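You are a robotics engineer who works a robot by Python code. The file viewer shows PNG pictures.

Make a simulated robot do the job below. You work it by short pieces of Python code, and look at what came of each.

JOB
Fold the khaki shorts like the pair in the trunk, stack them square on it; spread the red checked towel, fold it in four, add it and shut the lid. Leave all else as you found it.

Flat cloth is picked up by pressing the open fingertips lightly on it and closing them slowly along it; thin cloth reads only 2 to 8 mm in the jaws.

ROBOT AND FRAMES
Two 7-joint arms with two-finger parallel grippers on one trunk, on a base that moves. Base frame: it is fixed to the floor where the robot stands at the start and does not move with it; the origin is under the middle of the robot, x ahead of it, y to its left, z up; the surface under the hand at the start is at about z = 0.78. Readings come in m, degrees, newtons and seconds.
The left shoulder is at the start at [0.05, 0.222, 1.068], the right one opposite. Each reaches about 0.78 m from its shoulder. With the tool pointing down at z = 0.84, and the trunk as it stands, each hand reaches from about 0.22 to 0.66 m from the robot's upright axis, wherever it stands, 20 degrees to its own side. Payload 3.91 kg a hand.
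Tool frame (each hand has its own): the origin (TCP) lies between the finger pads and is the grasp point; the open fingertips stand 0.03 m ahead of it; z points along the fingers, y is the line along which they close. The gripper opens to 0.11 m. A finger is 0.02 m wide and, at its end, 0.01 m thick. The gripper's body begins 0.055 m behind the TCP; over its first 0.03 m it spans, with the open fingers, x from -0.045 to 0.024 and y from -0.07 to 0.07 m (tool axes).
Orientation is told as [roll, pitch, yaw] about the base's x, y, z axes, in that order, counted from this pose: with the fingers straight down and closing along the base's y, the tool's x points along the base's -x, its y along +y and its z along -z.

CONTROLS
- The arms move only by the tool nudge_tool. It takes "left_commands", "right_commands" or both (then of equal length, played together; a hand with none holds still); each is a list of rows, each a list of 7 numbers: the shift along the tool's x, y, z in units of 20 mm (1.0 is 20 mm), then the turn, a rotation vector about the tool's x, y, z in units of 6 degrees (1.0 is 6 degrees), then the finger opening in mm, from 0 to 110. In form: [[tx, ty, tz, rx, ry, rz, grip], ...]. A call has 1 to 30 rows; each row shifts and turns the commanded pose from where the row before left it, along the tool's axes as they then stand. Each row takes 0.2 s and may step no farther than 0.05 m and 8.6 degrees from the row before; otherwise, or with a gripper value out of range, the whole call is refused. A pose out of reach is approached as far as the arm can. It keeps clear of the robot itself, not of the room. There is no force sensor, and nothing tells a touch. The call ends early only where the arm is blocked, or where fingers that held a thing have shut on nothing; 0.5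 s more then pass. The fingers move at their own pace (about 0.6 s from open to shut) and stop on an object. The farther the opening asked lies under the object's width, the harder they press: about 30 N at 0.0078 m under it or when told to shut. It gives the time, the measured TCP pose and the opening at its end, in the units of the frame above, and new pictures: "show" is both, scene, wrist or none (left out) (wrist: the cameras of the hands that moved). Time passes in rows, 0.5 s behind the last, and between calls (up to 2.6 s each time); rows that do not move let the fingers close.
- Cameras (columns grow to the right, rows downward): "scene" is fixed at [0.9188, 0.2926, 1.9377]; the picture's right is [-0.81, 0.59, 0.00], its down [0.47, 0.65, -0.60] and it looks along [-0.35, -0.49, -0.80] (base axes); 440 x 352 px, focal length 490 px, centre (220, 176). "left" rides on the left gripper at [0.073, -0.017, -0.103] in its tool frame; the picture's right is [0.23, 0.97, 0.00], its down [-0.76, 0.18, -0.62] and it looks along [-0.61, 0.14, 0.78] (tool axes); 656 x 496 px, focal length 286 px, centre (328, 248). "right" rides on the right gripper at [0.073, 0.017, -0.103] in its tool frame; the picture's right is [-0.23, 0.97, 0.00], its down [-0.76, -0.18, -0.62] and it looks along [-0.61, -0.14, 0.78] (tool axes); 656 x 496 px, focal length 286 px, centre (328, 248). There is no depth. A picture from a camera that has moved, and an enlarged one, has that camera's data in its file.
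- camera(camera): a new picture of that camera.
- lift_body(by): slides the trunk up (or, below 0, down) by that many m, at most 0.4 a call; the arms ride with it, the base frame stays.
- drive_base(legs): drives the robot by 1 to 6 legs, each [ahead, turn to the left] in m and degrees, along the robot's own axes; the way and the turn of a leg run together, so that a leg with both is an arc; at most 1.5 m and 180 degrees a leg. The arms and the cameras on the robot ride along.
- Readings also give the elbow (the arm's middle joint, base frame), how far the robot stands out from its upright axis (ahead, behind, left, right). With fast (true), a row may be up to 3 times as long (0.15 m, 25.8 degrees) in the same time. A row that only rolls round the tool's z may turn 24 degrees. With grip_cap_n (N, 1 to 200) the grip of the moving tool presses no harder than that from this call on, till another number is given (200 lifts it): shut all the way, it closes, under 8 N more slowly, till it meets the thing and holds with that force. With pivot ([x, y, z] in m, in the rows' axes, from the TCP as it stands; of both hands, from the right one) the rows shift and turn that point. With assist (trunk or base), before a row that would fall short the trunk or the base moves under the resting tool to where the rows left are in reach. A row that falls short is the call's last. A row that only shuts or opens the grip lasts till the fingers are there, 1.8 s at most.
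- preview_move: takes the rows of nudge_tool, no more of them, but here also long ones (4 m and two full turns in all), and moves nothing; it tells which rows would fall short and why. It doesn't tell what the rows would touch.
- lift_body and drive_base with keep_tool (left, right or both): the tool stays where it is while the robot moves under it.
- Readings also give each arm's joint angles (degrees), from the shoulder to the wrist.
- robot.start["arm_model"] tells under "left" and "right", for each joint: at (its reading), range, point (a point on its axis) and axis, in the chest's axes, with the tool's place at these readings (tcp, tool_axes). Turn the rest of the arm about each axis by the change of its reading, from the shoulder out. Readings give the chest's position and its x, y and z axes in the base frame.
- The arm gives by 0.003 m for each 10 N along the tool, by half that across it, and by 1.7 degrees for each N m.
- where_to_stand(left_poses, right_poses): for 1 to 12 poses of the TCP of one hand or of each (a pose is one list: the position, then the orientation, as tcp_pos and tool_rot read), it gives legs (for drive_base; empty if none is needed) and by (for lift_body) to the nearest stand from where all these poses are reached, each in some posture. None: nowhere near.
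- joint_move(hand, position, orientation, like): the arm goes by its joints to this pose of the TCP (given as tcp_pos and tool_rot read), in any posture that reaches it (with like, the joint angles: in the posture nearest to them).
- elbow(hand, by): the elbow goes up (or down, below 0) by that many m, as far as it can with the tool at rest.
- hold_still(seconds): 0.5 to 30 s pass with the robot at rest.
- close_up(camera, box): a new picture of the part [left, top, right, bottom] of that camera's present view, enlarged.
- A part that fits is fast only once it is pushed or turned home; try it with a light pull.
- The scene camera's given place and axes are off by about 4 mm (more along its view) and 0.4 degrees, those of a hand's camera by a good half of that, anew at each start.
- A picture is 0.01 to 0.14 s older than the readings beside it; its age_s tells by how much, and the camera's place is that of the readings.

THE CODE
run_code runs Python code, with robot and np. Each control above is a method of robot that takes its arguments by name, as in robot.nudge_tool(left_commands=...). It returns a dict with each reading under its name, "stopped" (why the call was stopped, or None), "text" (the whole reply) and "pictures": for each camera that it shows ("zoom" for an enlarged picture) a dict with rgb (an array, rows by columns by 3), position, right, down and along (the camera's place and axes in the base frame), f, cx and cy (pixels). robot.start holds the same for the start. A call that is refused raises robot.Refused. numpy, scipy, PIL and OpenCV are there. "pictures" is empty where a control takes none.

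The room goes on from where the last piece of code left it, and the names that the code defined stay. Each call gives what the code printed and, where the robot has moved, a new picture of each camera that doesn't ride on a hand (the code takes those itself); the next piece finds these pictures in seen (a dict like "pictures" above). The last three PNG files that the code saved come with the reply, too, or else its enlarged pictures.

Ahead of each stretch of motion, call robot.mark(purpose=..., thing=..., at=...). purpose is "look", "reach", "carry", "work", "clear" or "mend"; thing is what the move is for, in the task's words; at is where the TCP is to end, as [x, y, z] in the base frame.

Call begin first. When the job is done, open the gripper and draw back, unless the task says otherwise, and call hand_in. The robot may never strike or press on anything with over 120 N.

Request:
begin()

```text
The code runs in /workdir/runs/start0.
clock: 0.0
left_tcp_pos: [0.4032, -0.0026, 0.9798]
left_tool_rot: [0.0, 0.0, 0.0]
left_gripper_width: 0.11
left_joint angles: [104.0, 14.3, -87.5, 93.3, -76.0, 95.0, -100.1]
left_elbow: [0.334, 0.276, 1.14]
right_tcp_pos: [0.3031, -0.3455, 0.9894]
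right_tool_rot: [0.0, -0.1, 0.0]
right_gripper_width: 0.11
right_joint angles: [152.5, 83.9, -130.7, 125.8, -72.5, 104.1, -138.2]
right_elbow: [0.083, -0.517, 1.103]
trunk travel left (down, up): [-0.31, 0.173]
robot x, y, heading: [-0.0034, 0.0009, 0.2]
stands out: [0.45, 0.29, 0.33, 0.58]
chest position: [-0.0, -0.0, 1.0679]
chest axes: [[1.0, 0.0, 0.0], [0.0, 1.0, 0.0], [0.0, 0.0, 1.0]]
at 0 s; pictures: scene
```

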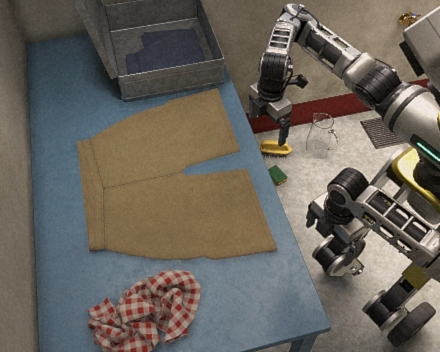

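```python
print(robot.start.keys())
print(robot.start['text'])
print({k:v for k,v in robot.start['pictures']['scene'].items() if k!='rgb'})
print(robot.start['arm_model'])
from PIL import Image
def save(p,name,scale=1):
    im=Image.fromarray(np.asarray(p['rgb']).astype(np.uint8))
    if scale!=1: im=im.resize((int(im.width*scale),int(im.height*scale)),Image.LANCZOS)
    im.save(name)
r=robot.close_up(camera='scene',box=[60,0,260,130])
print(r['text'])
print({k:(v if k!='rgb' else v.shape) for k,v in r['pictures']['zoom'].items()})
save(r['pictures']['zoom'],'z1.png')
l=robot.camera(camera='left');save(l['pictures']['left'],'l.png')
l2=robot.camera(camera='right');save(l2['pictures']['right'],'r.png')
```

```text
dict_keys(['stopped', 'text', 'clock', 'left_tcp_pos', 'left_tool_rot', 'left_gripper_width', 'left_joint angles', 'left_elbow', 'right_tcp_pos', 'right_tool_rot', 'right_gripper_width', 'right_joint angles', 'right_elbow', 'trunk travel left (down, up)', 'robot x, y, heading', 'stands out', 'chest position', 'chest axes', 'pictures', 'arm_model'])
clock: 0.0
left_tcp_pos: [0.4032, -0.0026, 0.9798]
left_tool_rot: [0.0, 0.0, 0.0]
left_gripper_width: 0.11
left_joint angles: [104.0, 14.3, -87.5, 93.3, -76.0, 95.0, -100.1]
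left_elbow: [0.334, 0.276, 1.14]
right_tcp_pos: [0.3031, -0.3455, 0.9894]
right_tool_rot: [0.0, -0.1, 0.0]
right_gripper_width: 0.11
right_joint angles: [152.5, 83.9, -130.7, 125.8, -72.5, 104.1, -138.2]
right_elbow: [0.083, -0.517, 1.103]
trunk travel left (down, up): [-0.31, 0.173]
robot x, y, heading: [-0.0034, 0.0009, 0.2]
stands out: [0.45, 0.29, 0.33, 0.58]
chest position: [-0.0, -0.0, 1.0679]
chest axes: [[1.0, 0.0, 0.0], [0.0, 1.0, 0.0], [0.0, 0.0, 1.0]]
{'position': array([0.9188, 0.2926, 1.9377]), 'right': array([-0.8102,  0.5862,  0.    ]), 'down': array([ 0.4676,  0.6462, -0.6031]), 'along': array([-0.3535, -0.4886, -0.7977]), 'f': 490.5, 'cx': 220.0, 'cy': 176.0, 'age_s': 0.033}
{'left': {'at': [103.96, 14.27, -87.47, 93.34, -76.05, 95.04, -100.06], 'range': [[-66.0, 170.0], [-23.0, 147.0], [-147.0, 147.0], [2.0, 144.0], [-164.0, 164.0], [-115.0, 115.0], [-172.0, 172.0]], 'point': [[0.05, 0.1578, 0.0], [0.05, 0.2222, 0.0], [0.134, 0.2442, 0.0209], [0.3345, 0.2762, 0.0716], [0.3695, 0.1896, 0.0846], [0.4034, -0.0025, 0.1019], [0.4033, -0.0025, 0.0469]], 'axis': [[0.0, -1.0, 0.0], [-0.2412, 0.0, 0.9705], [-0.9405, -0.2465, -0.2338], [0.2516, -0.0428, -0.9669], [-0.1731, 0.9809, -0.0885], [0.9848, 0.1738, -0.0008], [0.0007, 0.0008, 1.0]], 'slides': [False, False, False, False, False, False, False], 'tcp': [0.4032, -0.0026, -0.0881], 'tool_axes': [[-1.0, 0.0009, 0.0007], [0.0009, 1.0, -0.0008], [-0.0007, -0.0008, -1.0]]}, 'right': {'at': [152.53, 83.9, -130.66, 125.79, -72.53, 104.06, -138.18], 'range': [[-66.0, 170.0], [-23.0, 147.0], [-147.0, 147.0], [2.0, 144.0], [-164.0, 164.0], [-115.0, 115.0], [-172.0, 172.0]], 'point': [[0.05, -0.1578, 0.0], [0.05, -0.2222, 0.0], [0.0544, -0.311, 0.0084], [0.0831, -0.5165, 0.0354], [0.1613, -0.4721, 0.0638], [0.3028, -0.3454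, 0.1115], [0.3029, -0.3454, 0.0565]], 'axis': [[0.0, -1.0, 0.0], [0.8873, 0.0, -0.4613], [0.049, -0.9943, 0.0943], [-0.3742, 0.0692, 0.9248], [0.7225, 0.6469, 0.2439], [-0.6668, 0.7452, -0.0011], [0.0015, -0.0001, -1.0]], 'slides': [False, False, False, False, False, False, False], 'tcp': [0.3031, -0.3455, -0.0785], 'tool_axes': [[-1.0, -0.0001, -0.0015], [-0.0001, 1.0, -0.0001], [0.0015, -0.0001, -1.0]]}}
2.20 times; it has an f, cx and cy of its own
{'position': array([0.9188, 0.2926, 1.9377]), 'right': array([-0.8102,  0.5862,  0.    ]), 'down': array([ 0.4676,  0.6462, -0.6031]), 'along': array([-0.3535, -0.4886, -0.7977]), 'f': 1079.1, 'cx': 352.0, 'cy': 387.2, 'age_s': 0.033, 'rgb': (352, 440, 3)}
at 0 s; pictures: z1.png, l.png, r.png
```

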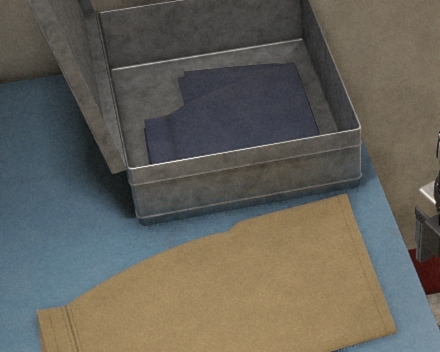

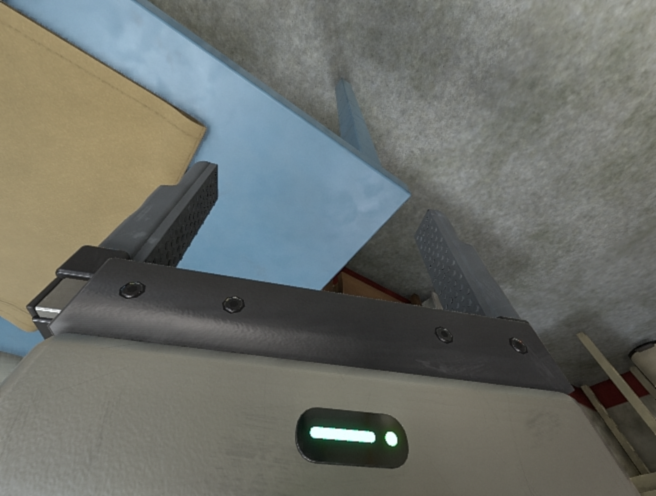

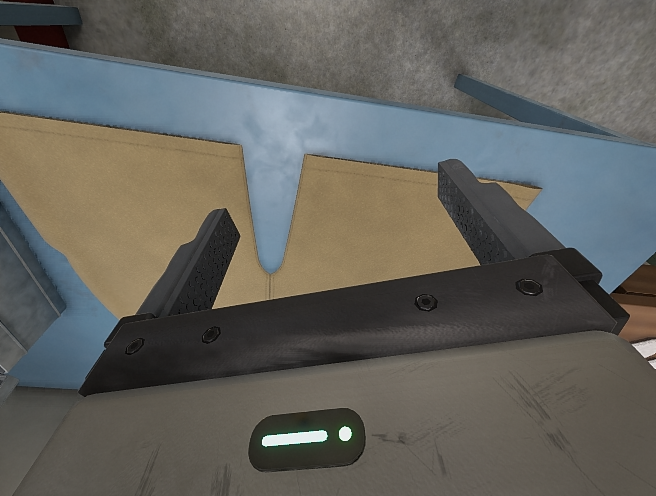

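```python
import cv2
from scipy.spatial.transform import Rotation as Rot
def ray(p,u,v):
    d=np.array(p['along'])+np.array(p['right'])*(u-p['cx'])/p['f']+np.array(p['down'])*(v-p['cy'])/p['f']
    return np.array(p['position']),d
def bp(p,u,v,z):
    o,d=ray(p,u,v); return o+d*(z-o[2])/d[2]
def proj(p,X):
    X=np.asarray(X,float)-np.array(p['position'])
    w=X@np.array(p['along'])
    return np.stack([p['cx']+p['f']*(X@np.array(p['right']))/w,p['cy']+p['f']*(X@np.array(p['down']))/w],-1)
def tri(obs):
    A=np.zeros((3,3));b=np.zeros(3)
    for p,u,v in obs:
        o,d=ray(p,u,v);d=d/np.linalg.norm(d);M=np.eye(3)-np.outer(d,d);A+=M;b+=M@o
    X=np.linalg.solve(A,b)
    return X,[np.round(proj(p,X)-[u,v],1) for p,u,v in obs]
def hires(box=(0,0,440,352),k=3,cam='scene'):
    # mosaic of close-ups -> one picture dict
    x0,y0,x1,y1=box
    base=robot.camera(camera=cam)['pictures'][cam]
    H,W=base['rgb'].shape[:2]
    tw,th=W/k,H/k
    out=np.zeros((int((y1-y0)*k),int((x1-x0)*k),3),np.uint8)
    P=dict(base);P['f']=base['f']*k;P['cx']=(base['cx']-x0)*k;P['cy']=(base['cy']-y0)*k
    nx=int(np.ceil((x1-x0)/(tw-2)));ny=int(np.ceil((y1-y0)/(th-2)))
    for j in range(ny):
        for i in range(nx):
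            l=int(min(x0+i*(tw-2),W-tw));t=int(min(y0+j*(th-2),H-th))
            z=robot.close_up(camera=cam,box=[l,t,min(W,int(np.ceil(l+tw))),min(H,int(np.ceil(t+th)))])['pictures']['zoom']
            s=P['f']/z['f']
            M=np.array([[s,0,P['cx']-s*z['cx']+0.5*(s-1)],[0,s,P['cy']-s*z['cy']+0.5*(s-1)]])
            w=cv2.warpAffine(np.asarray(z['rgb']).astype(np.uint8),M,(out.shape[1],out.shape[0]),flags=cv2.INTER_LINEAR,borderMode=cv2.BORDER_REPLICATE)
            m=cv2.warpAffine(np.ones(z['rgb'].shape[:2],np.uint8),M,(out.shape[1],out.shape[0]),flags=cv2.INTER_NEAREST)
            out[m>0]=w[m>0]
    P['rgb']=out
    return P
def topdown(p,z,xr=(0.2,1.1),yr=(-1.1,0.3),res=0.00125,name='td.png',grid=0.1,pts=()):
    # picture: up=+x, left=+y
    xs=np.arange(xr[1],xr[0],-res);ys=np.arange(yr[1],yr[0],-res)
    X,Y=np.meshgrid(xs,ys,indexing='ij')
    XYZ=np.stack([X,Y,np.full_like(X,z)],-1)
    uv=proj(p,XYZ).astype(np.float32)-0.5
    w=(XYZ-np.array(p['position']))@np.array(p['along'])
    uv[w<=0.01]=-10
    im=cv2.remap(np.asarray(p['rgb']).astype(np.uint8),uv[...,0],uv[...,1],cv2.INTER_LINEAR)
    raw=im.copy()
    if grid:
        ov=im.copy()
        for x in np.arange(np.ceil(xr[0]/grid)*grid,xr[1]+1e-6,grid):
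            r=int(round((xr[1]-x)/res));cv2.line(ov,(0,r),(im.shape[1],r),(255,255,255),1)
        for y in np.arange(np.ceil(yr[0]/grid)*grid,yr[1]+1e-6,grid):
            c=int(round((yr[1]-y)/res));cv2.line(ov,(c,0),(c,im.shape[0]),(255,255,255),1)
        im=cv2.addWeighted(im,0.75,ov,0.25,0)
        for x in np.arange(np.ceil(xr[0]/grid)*grid,xr[1]+1e-6,grid):
            r=int(round((xr[1]-x)/res));cv2.putText(im,'%.2f'%x,(2,r-2),0,0.4,(255,255,0),1)
        for y in np.arange(np.ceil(yr[0]/grid)*grid,yr[1]+1e-6,grid):
            c=int(round((yr[1]-y)/res));cv2.putText(im,'%.2f'%y,(c+2,12),0,0.4,(255,255,0),1)
    for q in pts:
        cv2.circle(im,(int(round((yr[1]-q[1])/res)),int(round((xr[1]-q[0])/res))),3,(0,255,0),1)
    if name: Image.fromarray(im).save(name)
    return raw
S0=hires(k=3)
save(S0,'s0.png')
topdown(S0,0.78)
L0=l['pictures']['left'];R0=l2['pictures']['right']
print(tri([(S0,276*3,249*3),(L0,207,128),(R0,543,188)]))
```

```text
(array([ 0.43494958, -0.120785  ,  0.79364547]), [array([3.3, 6. ]), array([-6.4, -3. ]), array([0.4, 1.5])])
at 0 s; pictures: s0.png, td.png
```

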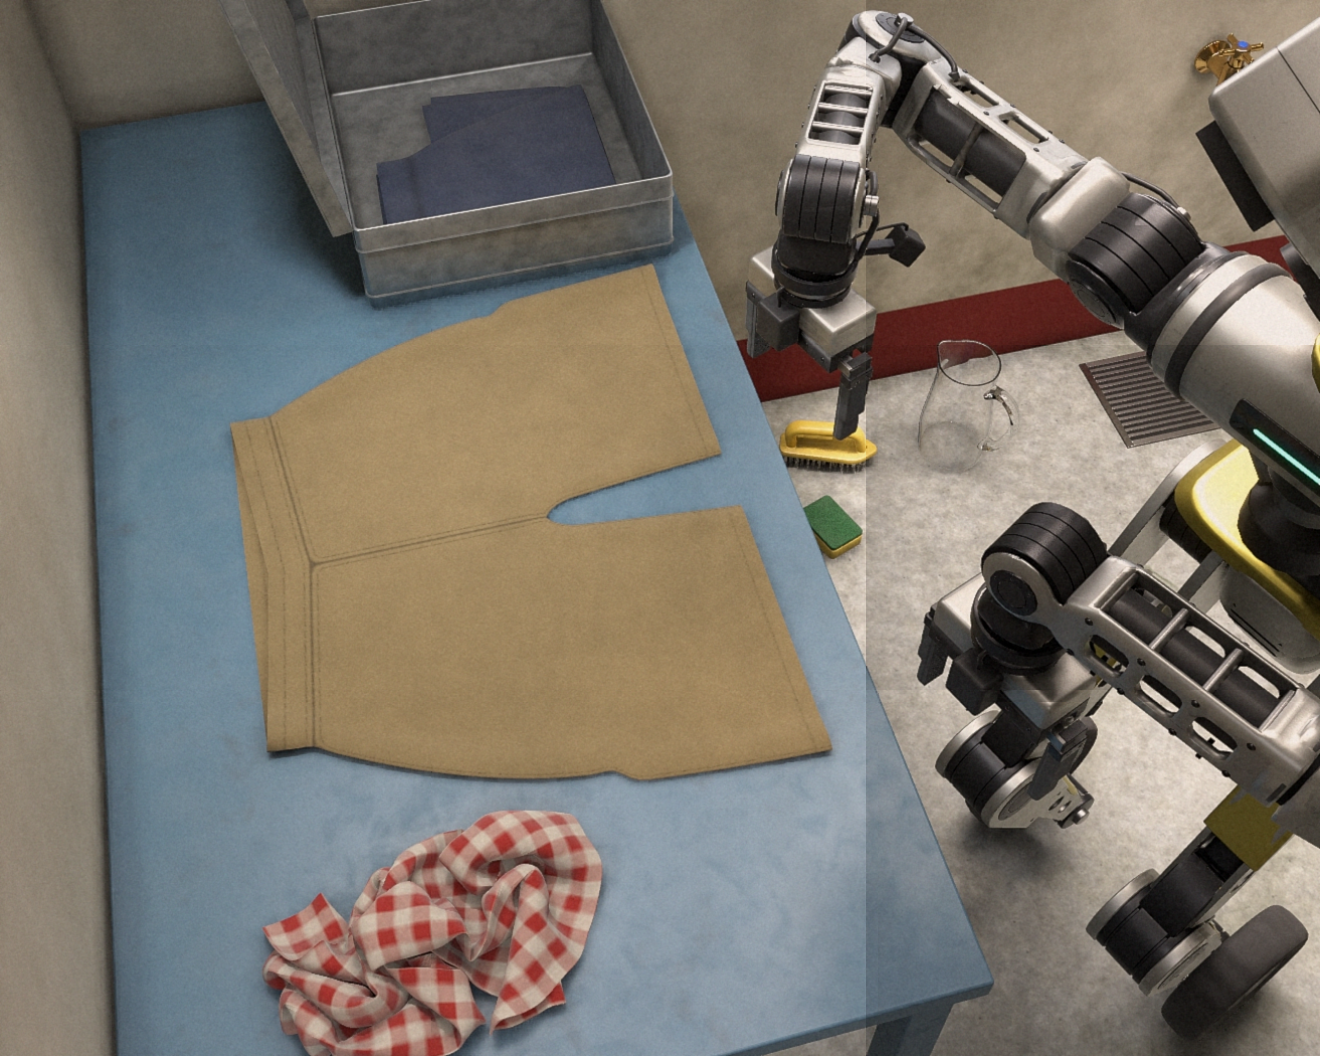

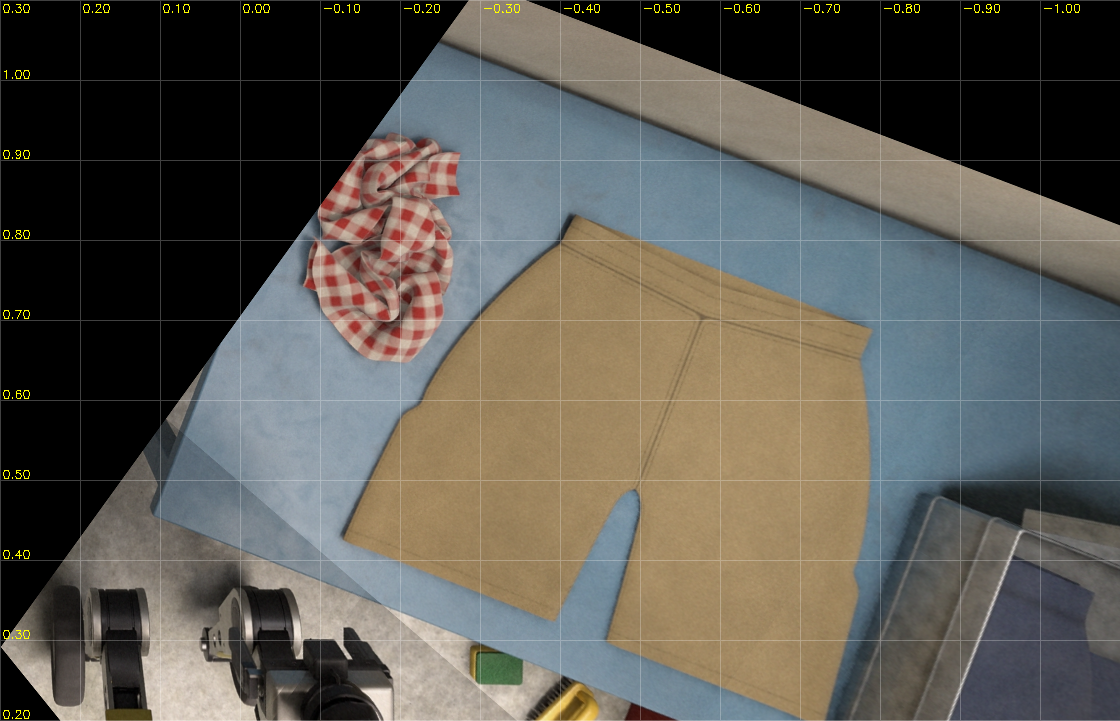

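```python
def zoom(cam,box,name=None,scale=2):
    z=robot.close_up(camera=cam,box=list(box))['pictures']['zoom']
    if name: save(z,name,scale)
    return z
Z1=zoom('scene',[115,10,215,90],'z1.png',2.5)
a=np.asarray(Z1['rgb']).astype(float)
a=np.clip((a-20)*2.6,0,255).astype(np.uint8)
Image.fromarray(a).resize((1100,880),Image.LANCZOS).save('z1.png')
Z2=zoom('scene',[60,0,185,100],'z2.png',2.5)
Z3=zoom('scene',[80,255,205,352],'z3.png',2.5)
```

```text
at 0 s; pictures: z1.png, z2.png, z3.png
```

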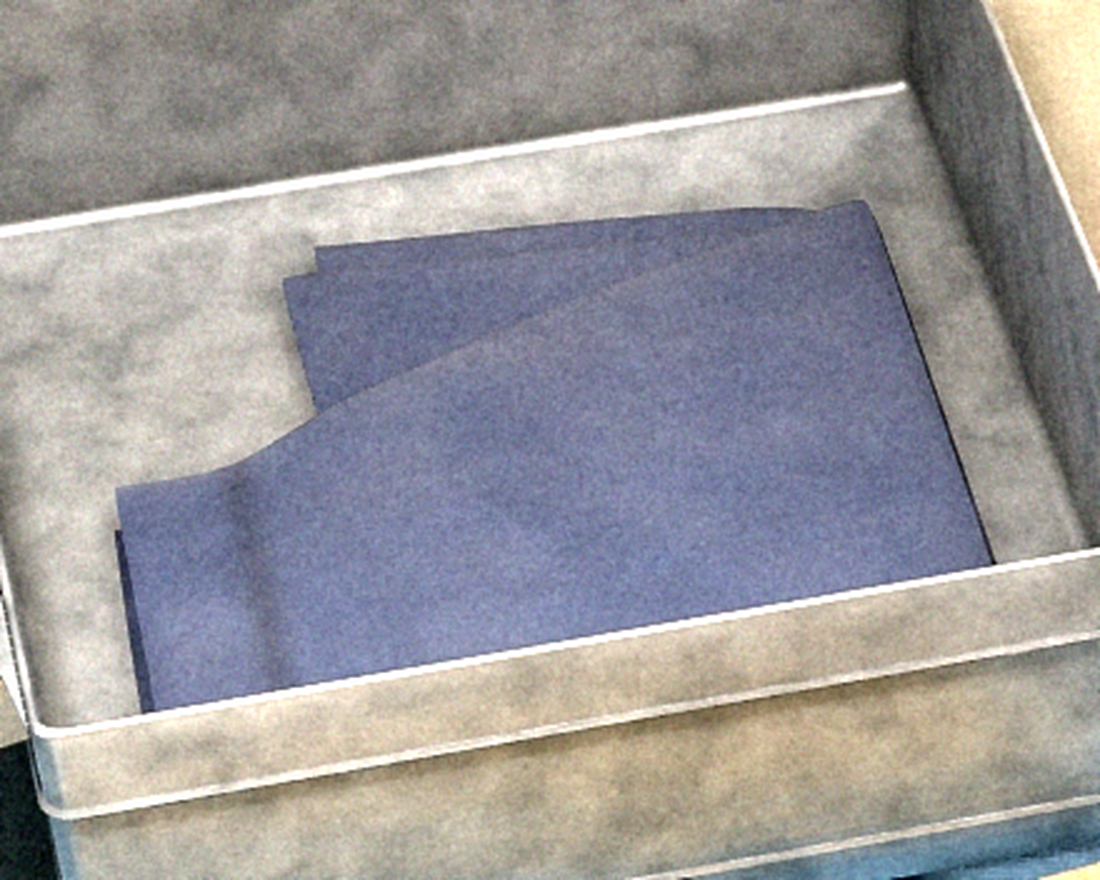

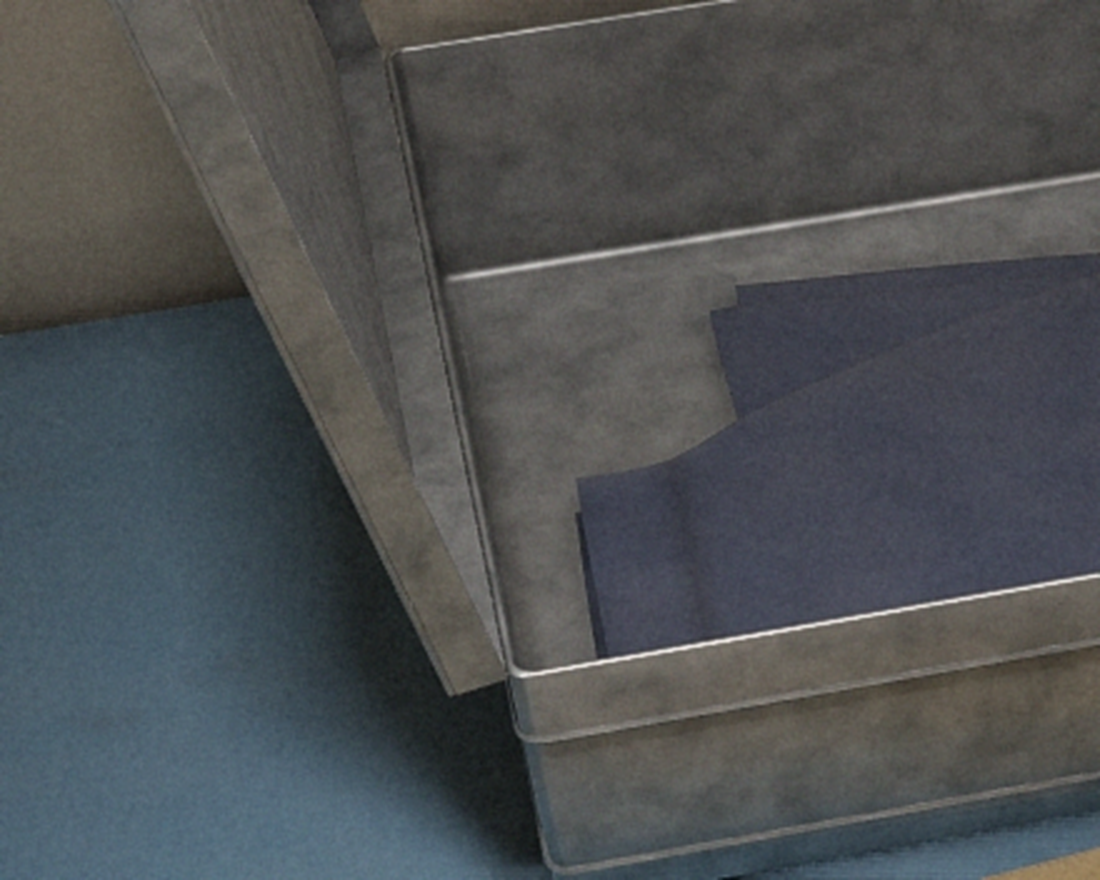

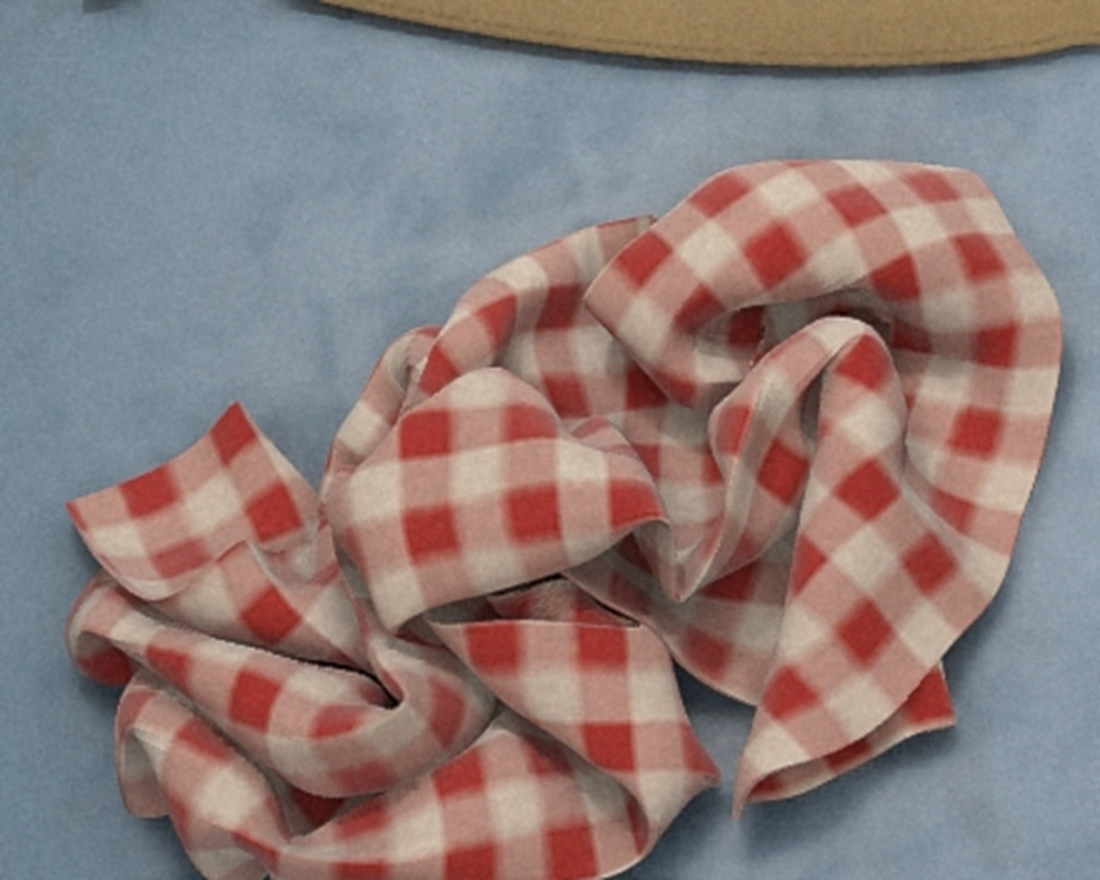

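```python
for nm,obs in dict(A=[(S0,831,749),(L0,207,128),(R0,543,188)],A2=[(L0,207,128),(R0,543,188)],A3=[(S0,831,749),(R0,543,188)],A4=[(S0,831,749),(L0,207,128)],B=[(S0,743,506),(R0,305,154)],C=[(S0,720,454),(R0,242,145)],D=[(S0,548,517),(R0,270,272)],E=[(S0,992,984),(L0,410,195)]).items():
    X,e=tri(obs);print(nm,X.round(4),e)
for z in (0.77,0.78,0.79):
    f=[bp(S0,*q,z) for q in [(992,984),(678,200),(81,131),(117,1050),(730,1054)]]
    print(z,np.round(f,3).tolist())
    d=f[0]-f[1];print(np.degrees(np.arctan2(d[0],d[1])));d=f[3]-f[2];print(np.degrees(np.arctan2(d[0],d[1])))
```

```text
A [ 0.4347 -0.1197  0.7933] [array([1.3, 4.9]), array([-5.2, -3.1]), array([1.3, 1. ])]
A2 [ 0.4383 -0.1169  0.7868] [array([ 0.3, -0.6]), array([-0.1,  0.6])]
A3 [ 0.4326 -0.123   0.7948] [array([0.9, 0.2]), array([-0.6,  0.5])]
A4 [ 0.4352 -0.1176  0.7987] [array([2.9, 4. ]), array([-4.8, -0.4])]
B [ 0.3319 -0.3771  0.7992] [array([1.6, 1.1]), array([-1.3,  1.3])]
C [ 0.3096 -0.4404  0.7984] [array([3.5, 3.1]), array([-3.5,  2.9])]
D [ 0.492  -0.4794  0.7906] [array([3.1, 4.2]), array([-2.9,  2.1])]
E [0.4619 0.1091 0.7864] [array([-1.6, -0.4]), array([ 1.1, -0.3])]
0.77 [[0.455, 0.107, 0.77], [0.096, -0.809, 0.77], [0.623, -1.351, 0.77], [1.047, -0.256, 0.77], [0.66, 0.028, 0.77]]
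21.406509259878465
21.196594766413046
0.78 [[0.459, 0.109, 0.78], [0.103, -0.799, 0.78], [0.626, -1.337, 0.78], [1.046, -0.252, 0.78], [0.662, 0.03, 0.78]]
21.406509259878465
21.196594766413035
0.79 [[0.463, 0.111, 0.79], [0.11, -0.79, 0.79], [0.628, -1.323, 0.79], [1.045, -0.247, 0.79], [0.664, 0.032, 0.79]]
21.406509259878472
21.196594766413043
at 0 s; pictures: none, as the robot has not moved
```

```python
for z in (0.775,0.78,0.785,0.79):
    print(z,'A',bp(L0,207,128,z).round(4),bp(R0,543,188,z).round(4),bp(S0,831,749,z).round(4))
    print('  B',bp(R0,305,154,z).round(4),bp(S0,743,506,z).round(4),'C',bp(R0,242,145,z).round(4),bp(S0,720,454,z).round(4),'D',bp(R0,270,272,z).round(4),bp(S0,548,517,z).round(4),'E',bp(L0,410,195,z).round(4),bp(S0,992,984,z).round(4))
a=bp(R0,0,40,0.78);b=bp(R0,640,145,0.78);d=b-a;print(a,b,np.degrees(np.arctan2(d[0],d[1])))
ZL=zoom('left',[150,60,450,286],'z1.png',1.5)
ZR=zoom('right',[180,90,440,286],'z2.png',1.5)
```

```text
0.775 A [ 0.4432 -0.121   0.775 ] [ 0.4455 -0.1088  0.775 ] [ 0.4248 -0.1307  0.775 ]
  B [ 0.3393 -0.3794  0.775 ] [ 0.32   -0.3932  0.775 ] C [ 0.3138 -0.4443  0.775 ] [ 0.2975 -0.4607  0.775 ] D [ 0.5025 -0.4814  0.775 ] [ 0.4859 -0.4961  0.775 ] E [0.4676 0.113  0.775 ] [0.4566 0.1083 0.775 ]
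0.78 A [ 0.4414 -0.1194  0.78  ] [ 0.4421 -0.1122  0.78  ] [ 0.4269 -0.1289  0.78  ]
  B [ 0.3376 -0.3785  0.78  ] [ 0.3226 -0.3903  0.78  ] C [ 0.3125 -0.4424  0.78  ] [ 0.3002 -0.4575  0.78  ] D [ 0.4982 -0.479   0.78  ] [ 0.4878 -0.4927  0.78  ] E [0.4653 0.1108 0.78  ] [0.4586 0.1091 0.78  ]
0.785 A [ 0.4396 -0.1177  0.785 ] [ 0.4387 -0.1157  0.785 ] [ 0.429  -0.1271  0.785 ]
  B [ 0.3359 -0.3777  0.785 ] [ 0.3251 -0.3873  0.785 ] C [ 0.3112 -0.4406  0.785 ] [ 0.3028 -0.4543  0.785 ] D [ 0.4939 -0.4766  0.785 ] [ 0.4896 -0.4893  0.785 ] E [0.4631 0.1086 0.785 ] [0.4606 0.1099 0.785 ]
0.79 A [ 0.4377 -0.1161  0.79  ] [ 0.4353 -0.1191  0.79  ] [ 0.4311 -0.1253  0.79  ]
  B [ 0.3342 -0.3769  0.79  ] [ 0.3277 -0.3844  0.79  ] C [ 0.3099 -0.4388  0.79  ] [ 0.3055 -0.451   0.79  ] D [ 0.4896 -0.4742  0.79  ] [ 0.4915 -0.4859  0.79  ] E [0.4609 0.1065 0.79  ] [0.4626 0.1107 0.79  ]
[ 0.17796258 -0.61304918  0.78      ] [ 0.41071331 -0.02129124  0.78      ] 21.470748484336525
at 0 s; pictures: z1.png, z2.png
```

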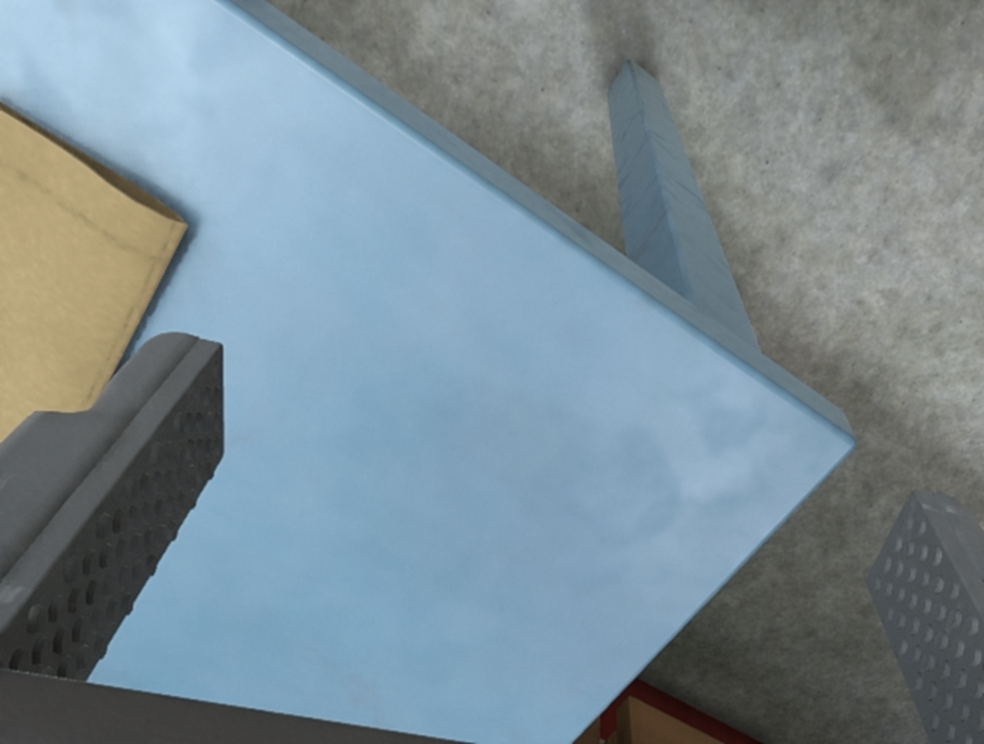

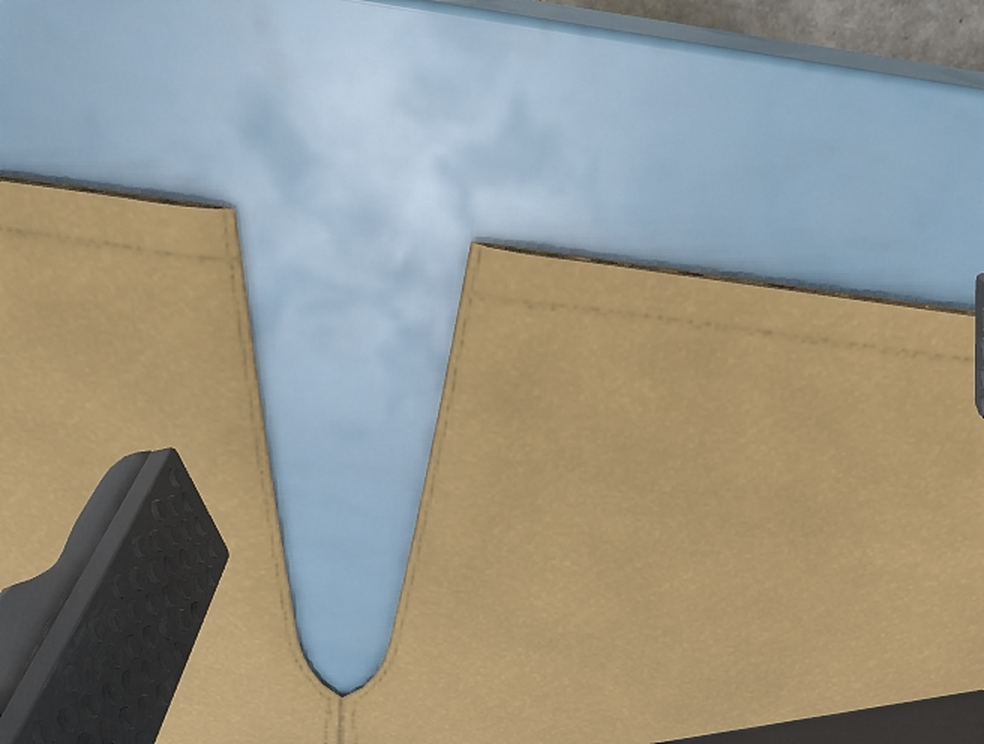

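```python
from scipy.optimize import least_squares
TH=np.radians(-21.4)
U=np.array([np.cos(TH),np.sin(TH),0]);V=np.array([-np.sin(TH),np.cos(TH),0]);Zv=np.array([0,0,1.])
RT=np.stack([U,V,Zv],1)
def T2B(q): return np.asarray(q,float)@RT.T
def B2T(q): return np.asarray(q,float)@RT
cal_pts=[(bp(L0,207,128,0.7865),(831,749)),(bp(R0,305,154,0.7865),(743,506)),(bp(R0,242,145,0.7865),(720,454)),(bp(R0,270,272,0.7865),(548,517)),(bp(L0,410,194,0.78),(992,984))]
SC=np.zeros(6)
def fix(p,x=None):
    x=SC if x is None else x
    if p.get('fixed'): return p
    q=dict(p);R=Rot.from_rotvec(x[:3]).as_matrix()
    for k in('right','down','along'): q[k]=R@np.array(p[k])
    q['position']=np.array(p['position'])+x[3:];q['fixed']=True
    return q
def res(x):
    p=fix(S0,x)
    return np.concatenate([(proj(p,X)-uv)/2.0 for X,uv in cal_pts]+[x[:3]/np.radians(0.4),x[3:]/0.004])
s=least_squares(res,np.zeros(6));SC=s.x;print(np.degrees(SC[:3]),SC[3:],res(SC).round(1))
S0f=fix(S0)
def tdT(p,z,ur=(0.3,1.15),vr=(-1.15,0.35),res=0.00125,name='td.png',grid=0.1,pts=(),gain=1.0):
    q=dict(p)
    for k in('right','down','along','position'): q[k]=B2T(np.array(p[k]))
    if gain!=1: q['rgb']=np.clip(np.asarray(p['rgb']).astype(float)*gain,0,255)
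    return topdown(q,z,ur,vr,res,name,grid,pts)
def bpT(p,u,v,z): return B2T(bp(p,u,v,z))
_=tdT(S0f,0.785)
_=tdT(S0f,0.795,ur=(0.35,0.9),vr=(-1.15,-0.55),res=0.0007,name='td2.png',grid=0.05,gain=2)
```

```text
[ 0.22695602 -0.2726637  -0.20301897] [-0.00172562 -0.00324282 -0.00646254] [-0.2  1.9 -1.3  0.1  0.8  0.5  1.7 -0.  -0.8 -2.1  0.6 -0.7 -0.5 -0.4
 -0.8 -1.6]
at 0 s; pictures: td.png, td2.png
```

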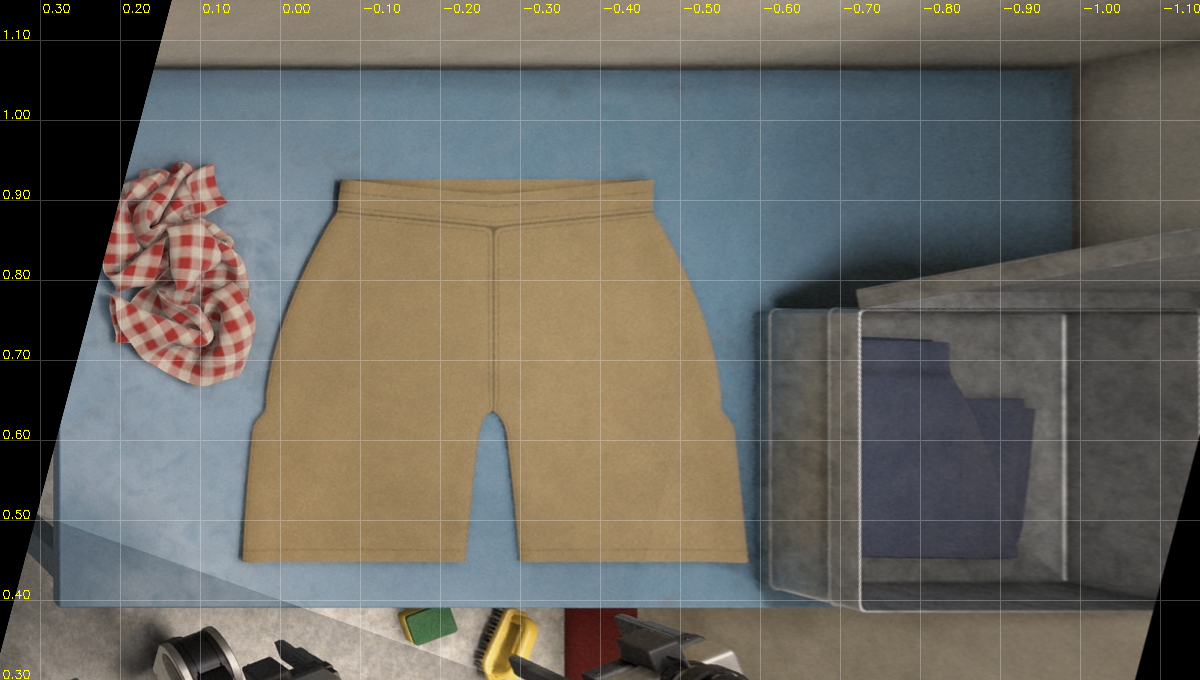

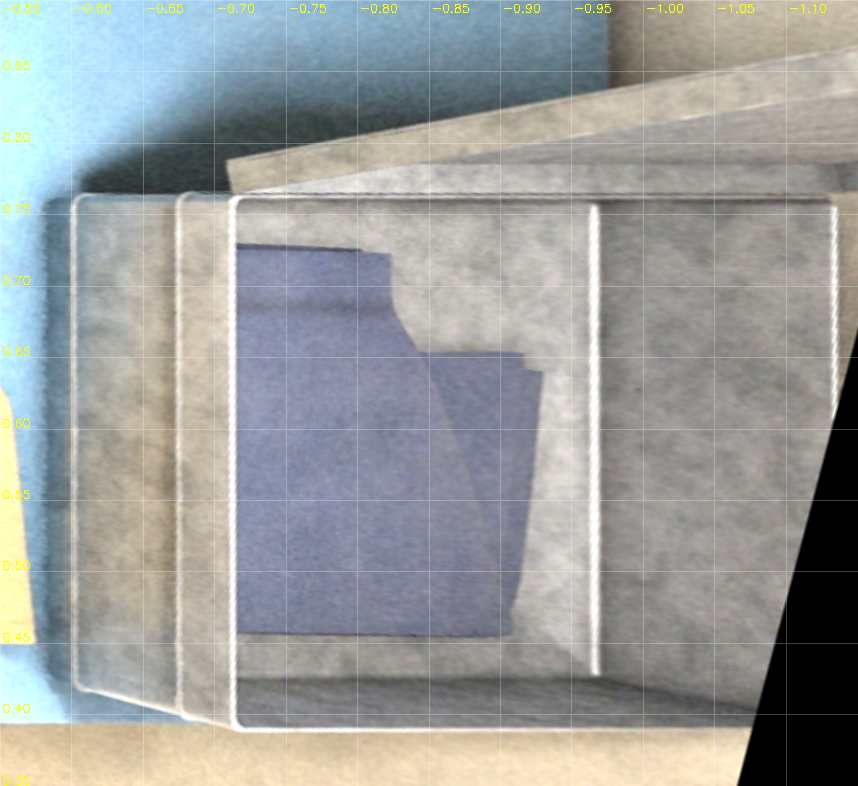

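```python
_=tdT(S0f,0.02,ur=(-0.5,0.5),vr=(-1.1,0.4),res=0.0015,name='td.png')
AM=robot.start['arm_model']
R00=np.diag([-1.,1,-1])
def rpy2R(r): return Rot.from_euler('xyz',r,degrees=True).as_matrix()@R00
def R2rpy(R): return Rot.from_matrix(R@R00).as_euler('xyz',degrees=True)
def rodr(a,t):
    K=np.array([[0,-a[2],a[1]],[a[2],0,-a[0]],[-a[1],a[0],0]]);return np.eye(3)+np.sin(t)*K+(1-np.cos(t))*K@K
MOD={}
for h in('left','right'):
    m=AM[h];ax=np.array(m['axis']);ax/=np.linalg.norm(ax,axis=1)[:,None]
    MOD[h]=dict(q0=np.array(m['at']),rng=np.array(m['range']),pt=np.array(m['point']),ax=ax,tcp=np.array(m['tcp']),R=Rot.from_matrix(np.array(m['tool_axes']).T).as_matrix())
def fk(h,q):
    m=MOD[h];R=np.eye(3);t=np.zeros(3);P=[];A=[]
    for i in range(7):
        P.append(R@m['pt'][i]+t);A.append(R@m['ax'][i])
        Ri=rodr(m['ax'][i],np.radians(q[i]-m['q0'][i]));ti=m['pt'][i]-Ri@m['pt'][i]
        t=R@ti+t;R=R@Ri
    return R@m['tcp']+t,R@m['R'],np.array(P),np.array(A)
def ik(h,p,R,q,it=60,margin=4):
    m=MOD[h];q=np.array(q,float);lo=m['rng'][:,0]+margin;hi=m['rng'][:,1]-margin
    for k in range(it):
        x,Rx,P,A=fk(h,q)
        e=np.concatenate([p-x,0.3*Rot.from_matrix(R@Rx.T).as_rotvec()])
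        if np.linalg.norm(e)<5e-4: break
        J=np.concatenate([np.cross(A,x-P).T,0.3*A.T]);w=np.ones(7)
        for _ in range(3):
            Jw=J*w;dq=np.degrees(Jw.T@np.linalg.solve(Jw@Jw.T+1e-4*np.eye(6),e))
            bad=((q<=lo+1e-6)&(dq<0))|((q>=hi-1e-6)&(dq>0))
            if not bad.any():break
            w[bad]=0
        s=min(1,15/max(np.abs(dq).max(),1e-9));q=np.clip(q+s*dq,lo,hi)
    return q,np.linalg.norm(e)
def Rz(d): return Rot.from_euler('z',d,degrees=True).as_matrix()
def Rtool(yaw=0,fwd=0,side=0):
    # table frame; yaw about z; fwd: fingers lean to +u(yawed); side: fingers lean to +v(yawed)
    return Rz(yaw)@Rot.from_euler('y',-fwd,degrees=True).as_matrix()@Rot.from_euler('x',side,degrees=True).as_matrix()@R00
def tochest(st,p,R):
    Q=Rz(st[2]);return Q.T@(np.array(p)-[st[0],st[1],st[3]]),Q.T@R
for h in('left','right'):
    q=MOD[h]['q0']
    for yaw in(0,30,60,90,120,150,180):
        q,e=ik(h,np.array([0.45,0.15 if h=='left' else -0.15,-0.25]),Rtool(yaw*(1 if h=='right' else -1)),q);print(h,yaw*(1 if h=='right' else -1),q.round(),round(e,4))
    q=MOD[h]['q0']
    for yaw in(0,30,60,90,120,150,180):
        q,e=ik(h,np.array([0.45,0.15 if h=='left' else -0.15,-0.25]),Rtool(-yaw*(1 if h=='right' else -1)),q);print(h,-yaw*(1 if h=='right' else -1),q.round(),round(e,4))
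Z1=zoom('scene',[300,100,440,352],'z1.png',2.5)
```

```text
left 0 [  88.   38.  -99.   99.  -93.   80. -119.] 0.0
left -30 [  88.   38.  -99.   99.  -93.   80. -149.] 0.0001
left -60 [  99.   40. -112.  104.  -93.   74. -168.] 0.0599
left -90 [ 119.   20. -143.  118. -100.   43. -168.] 0.0977
left -120 [ 117.   21. -143.  129. -127.   46. -168.] 0.1581
left -150 [ 137.  -11. -143.  132. -117.   30. -168.] 0.2111
left -180 [ 155.  -19. -143.  140. -152.   14. -168.] 0.2267
left 0 [  88.   38.  -99.   99.  -93.   80. -119.] 0.0
left 30 [ 88.  38. -98.  99. -93.  81. -89.] 0.0001
left 60 [ 87.  38. -98.  99. -94.  81. -59.] 0.0001
left 90 [ 87.  38. -97.  99. -94.  81. -29.] 0.0001
left 120 [ 86.  38. -97.  99. -94.  82.   1.] 0.0001
left 150 [ 86.  38. -96.  99. -94.  82.  31.] 0.0001
left 180 [ 86.  38. -95.  99. -95.  83.  61.] 0.0001
right 0 [ 111.   29. -131.   99.  -74.   59. -121.] 0.0
right 30 [ 110.   30. -128.   99.  -76.   60. -151.] 0.0002
right 60 [ 109.   36. -125.  104.  -86.   65. -168.] 0.0618
right 90 [ 119.   20. -143.  118. -100.   43. -168.] 0.0977
right 120 [ 117.   21. -143.  129. -127.   46. -168.] 0.1581
right 150 [ 136.  -10. -143.  132. -117.   31. -168.] 0.2112
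right 180 [ 155.  -19. -143.  140. -152.   14. -168.] 0.2268
right 0 [ 111.   29. -131.   99.  -74.   59. -121.] 0.0
right -30 [ 113.   27. -134.   99.  -71.   56.  -92.] 0.0002
right -60 [ 115.   26. -137.   99.  -69.   54.  -63.] 0.0003
right -90 [ 117.   23. -140.   99.  -65.   51.  -35.] 0.0004
right -120 [ 119.   22. -143.   99.  -62.   49.   -6.] 0.0
right -150 [ 119.   22. -143.   99.  -62.   49.   24.] 0.0002
right -180 [ 119.   22. -143.   99.  -62.   49.   54.] 0.0002
at 0 s; pictures: td.png, z1.png
```

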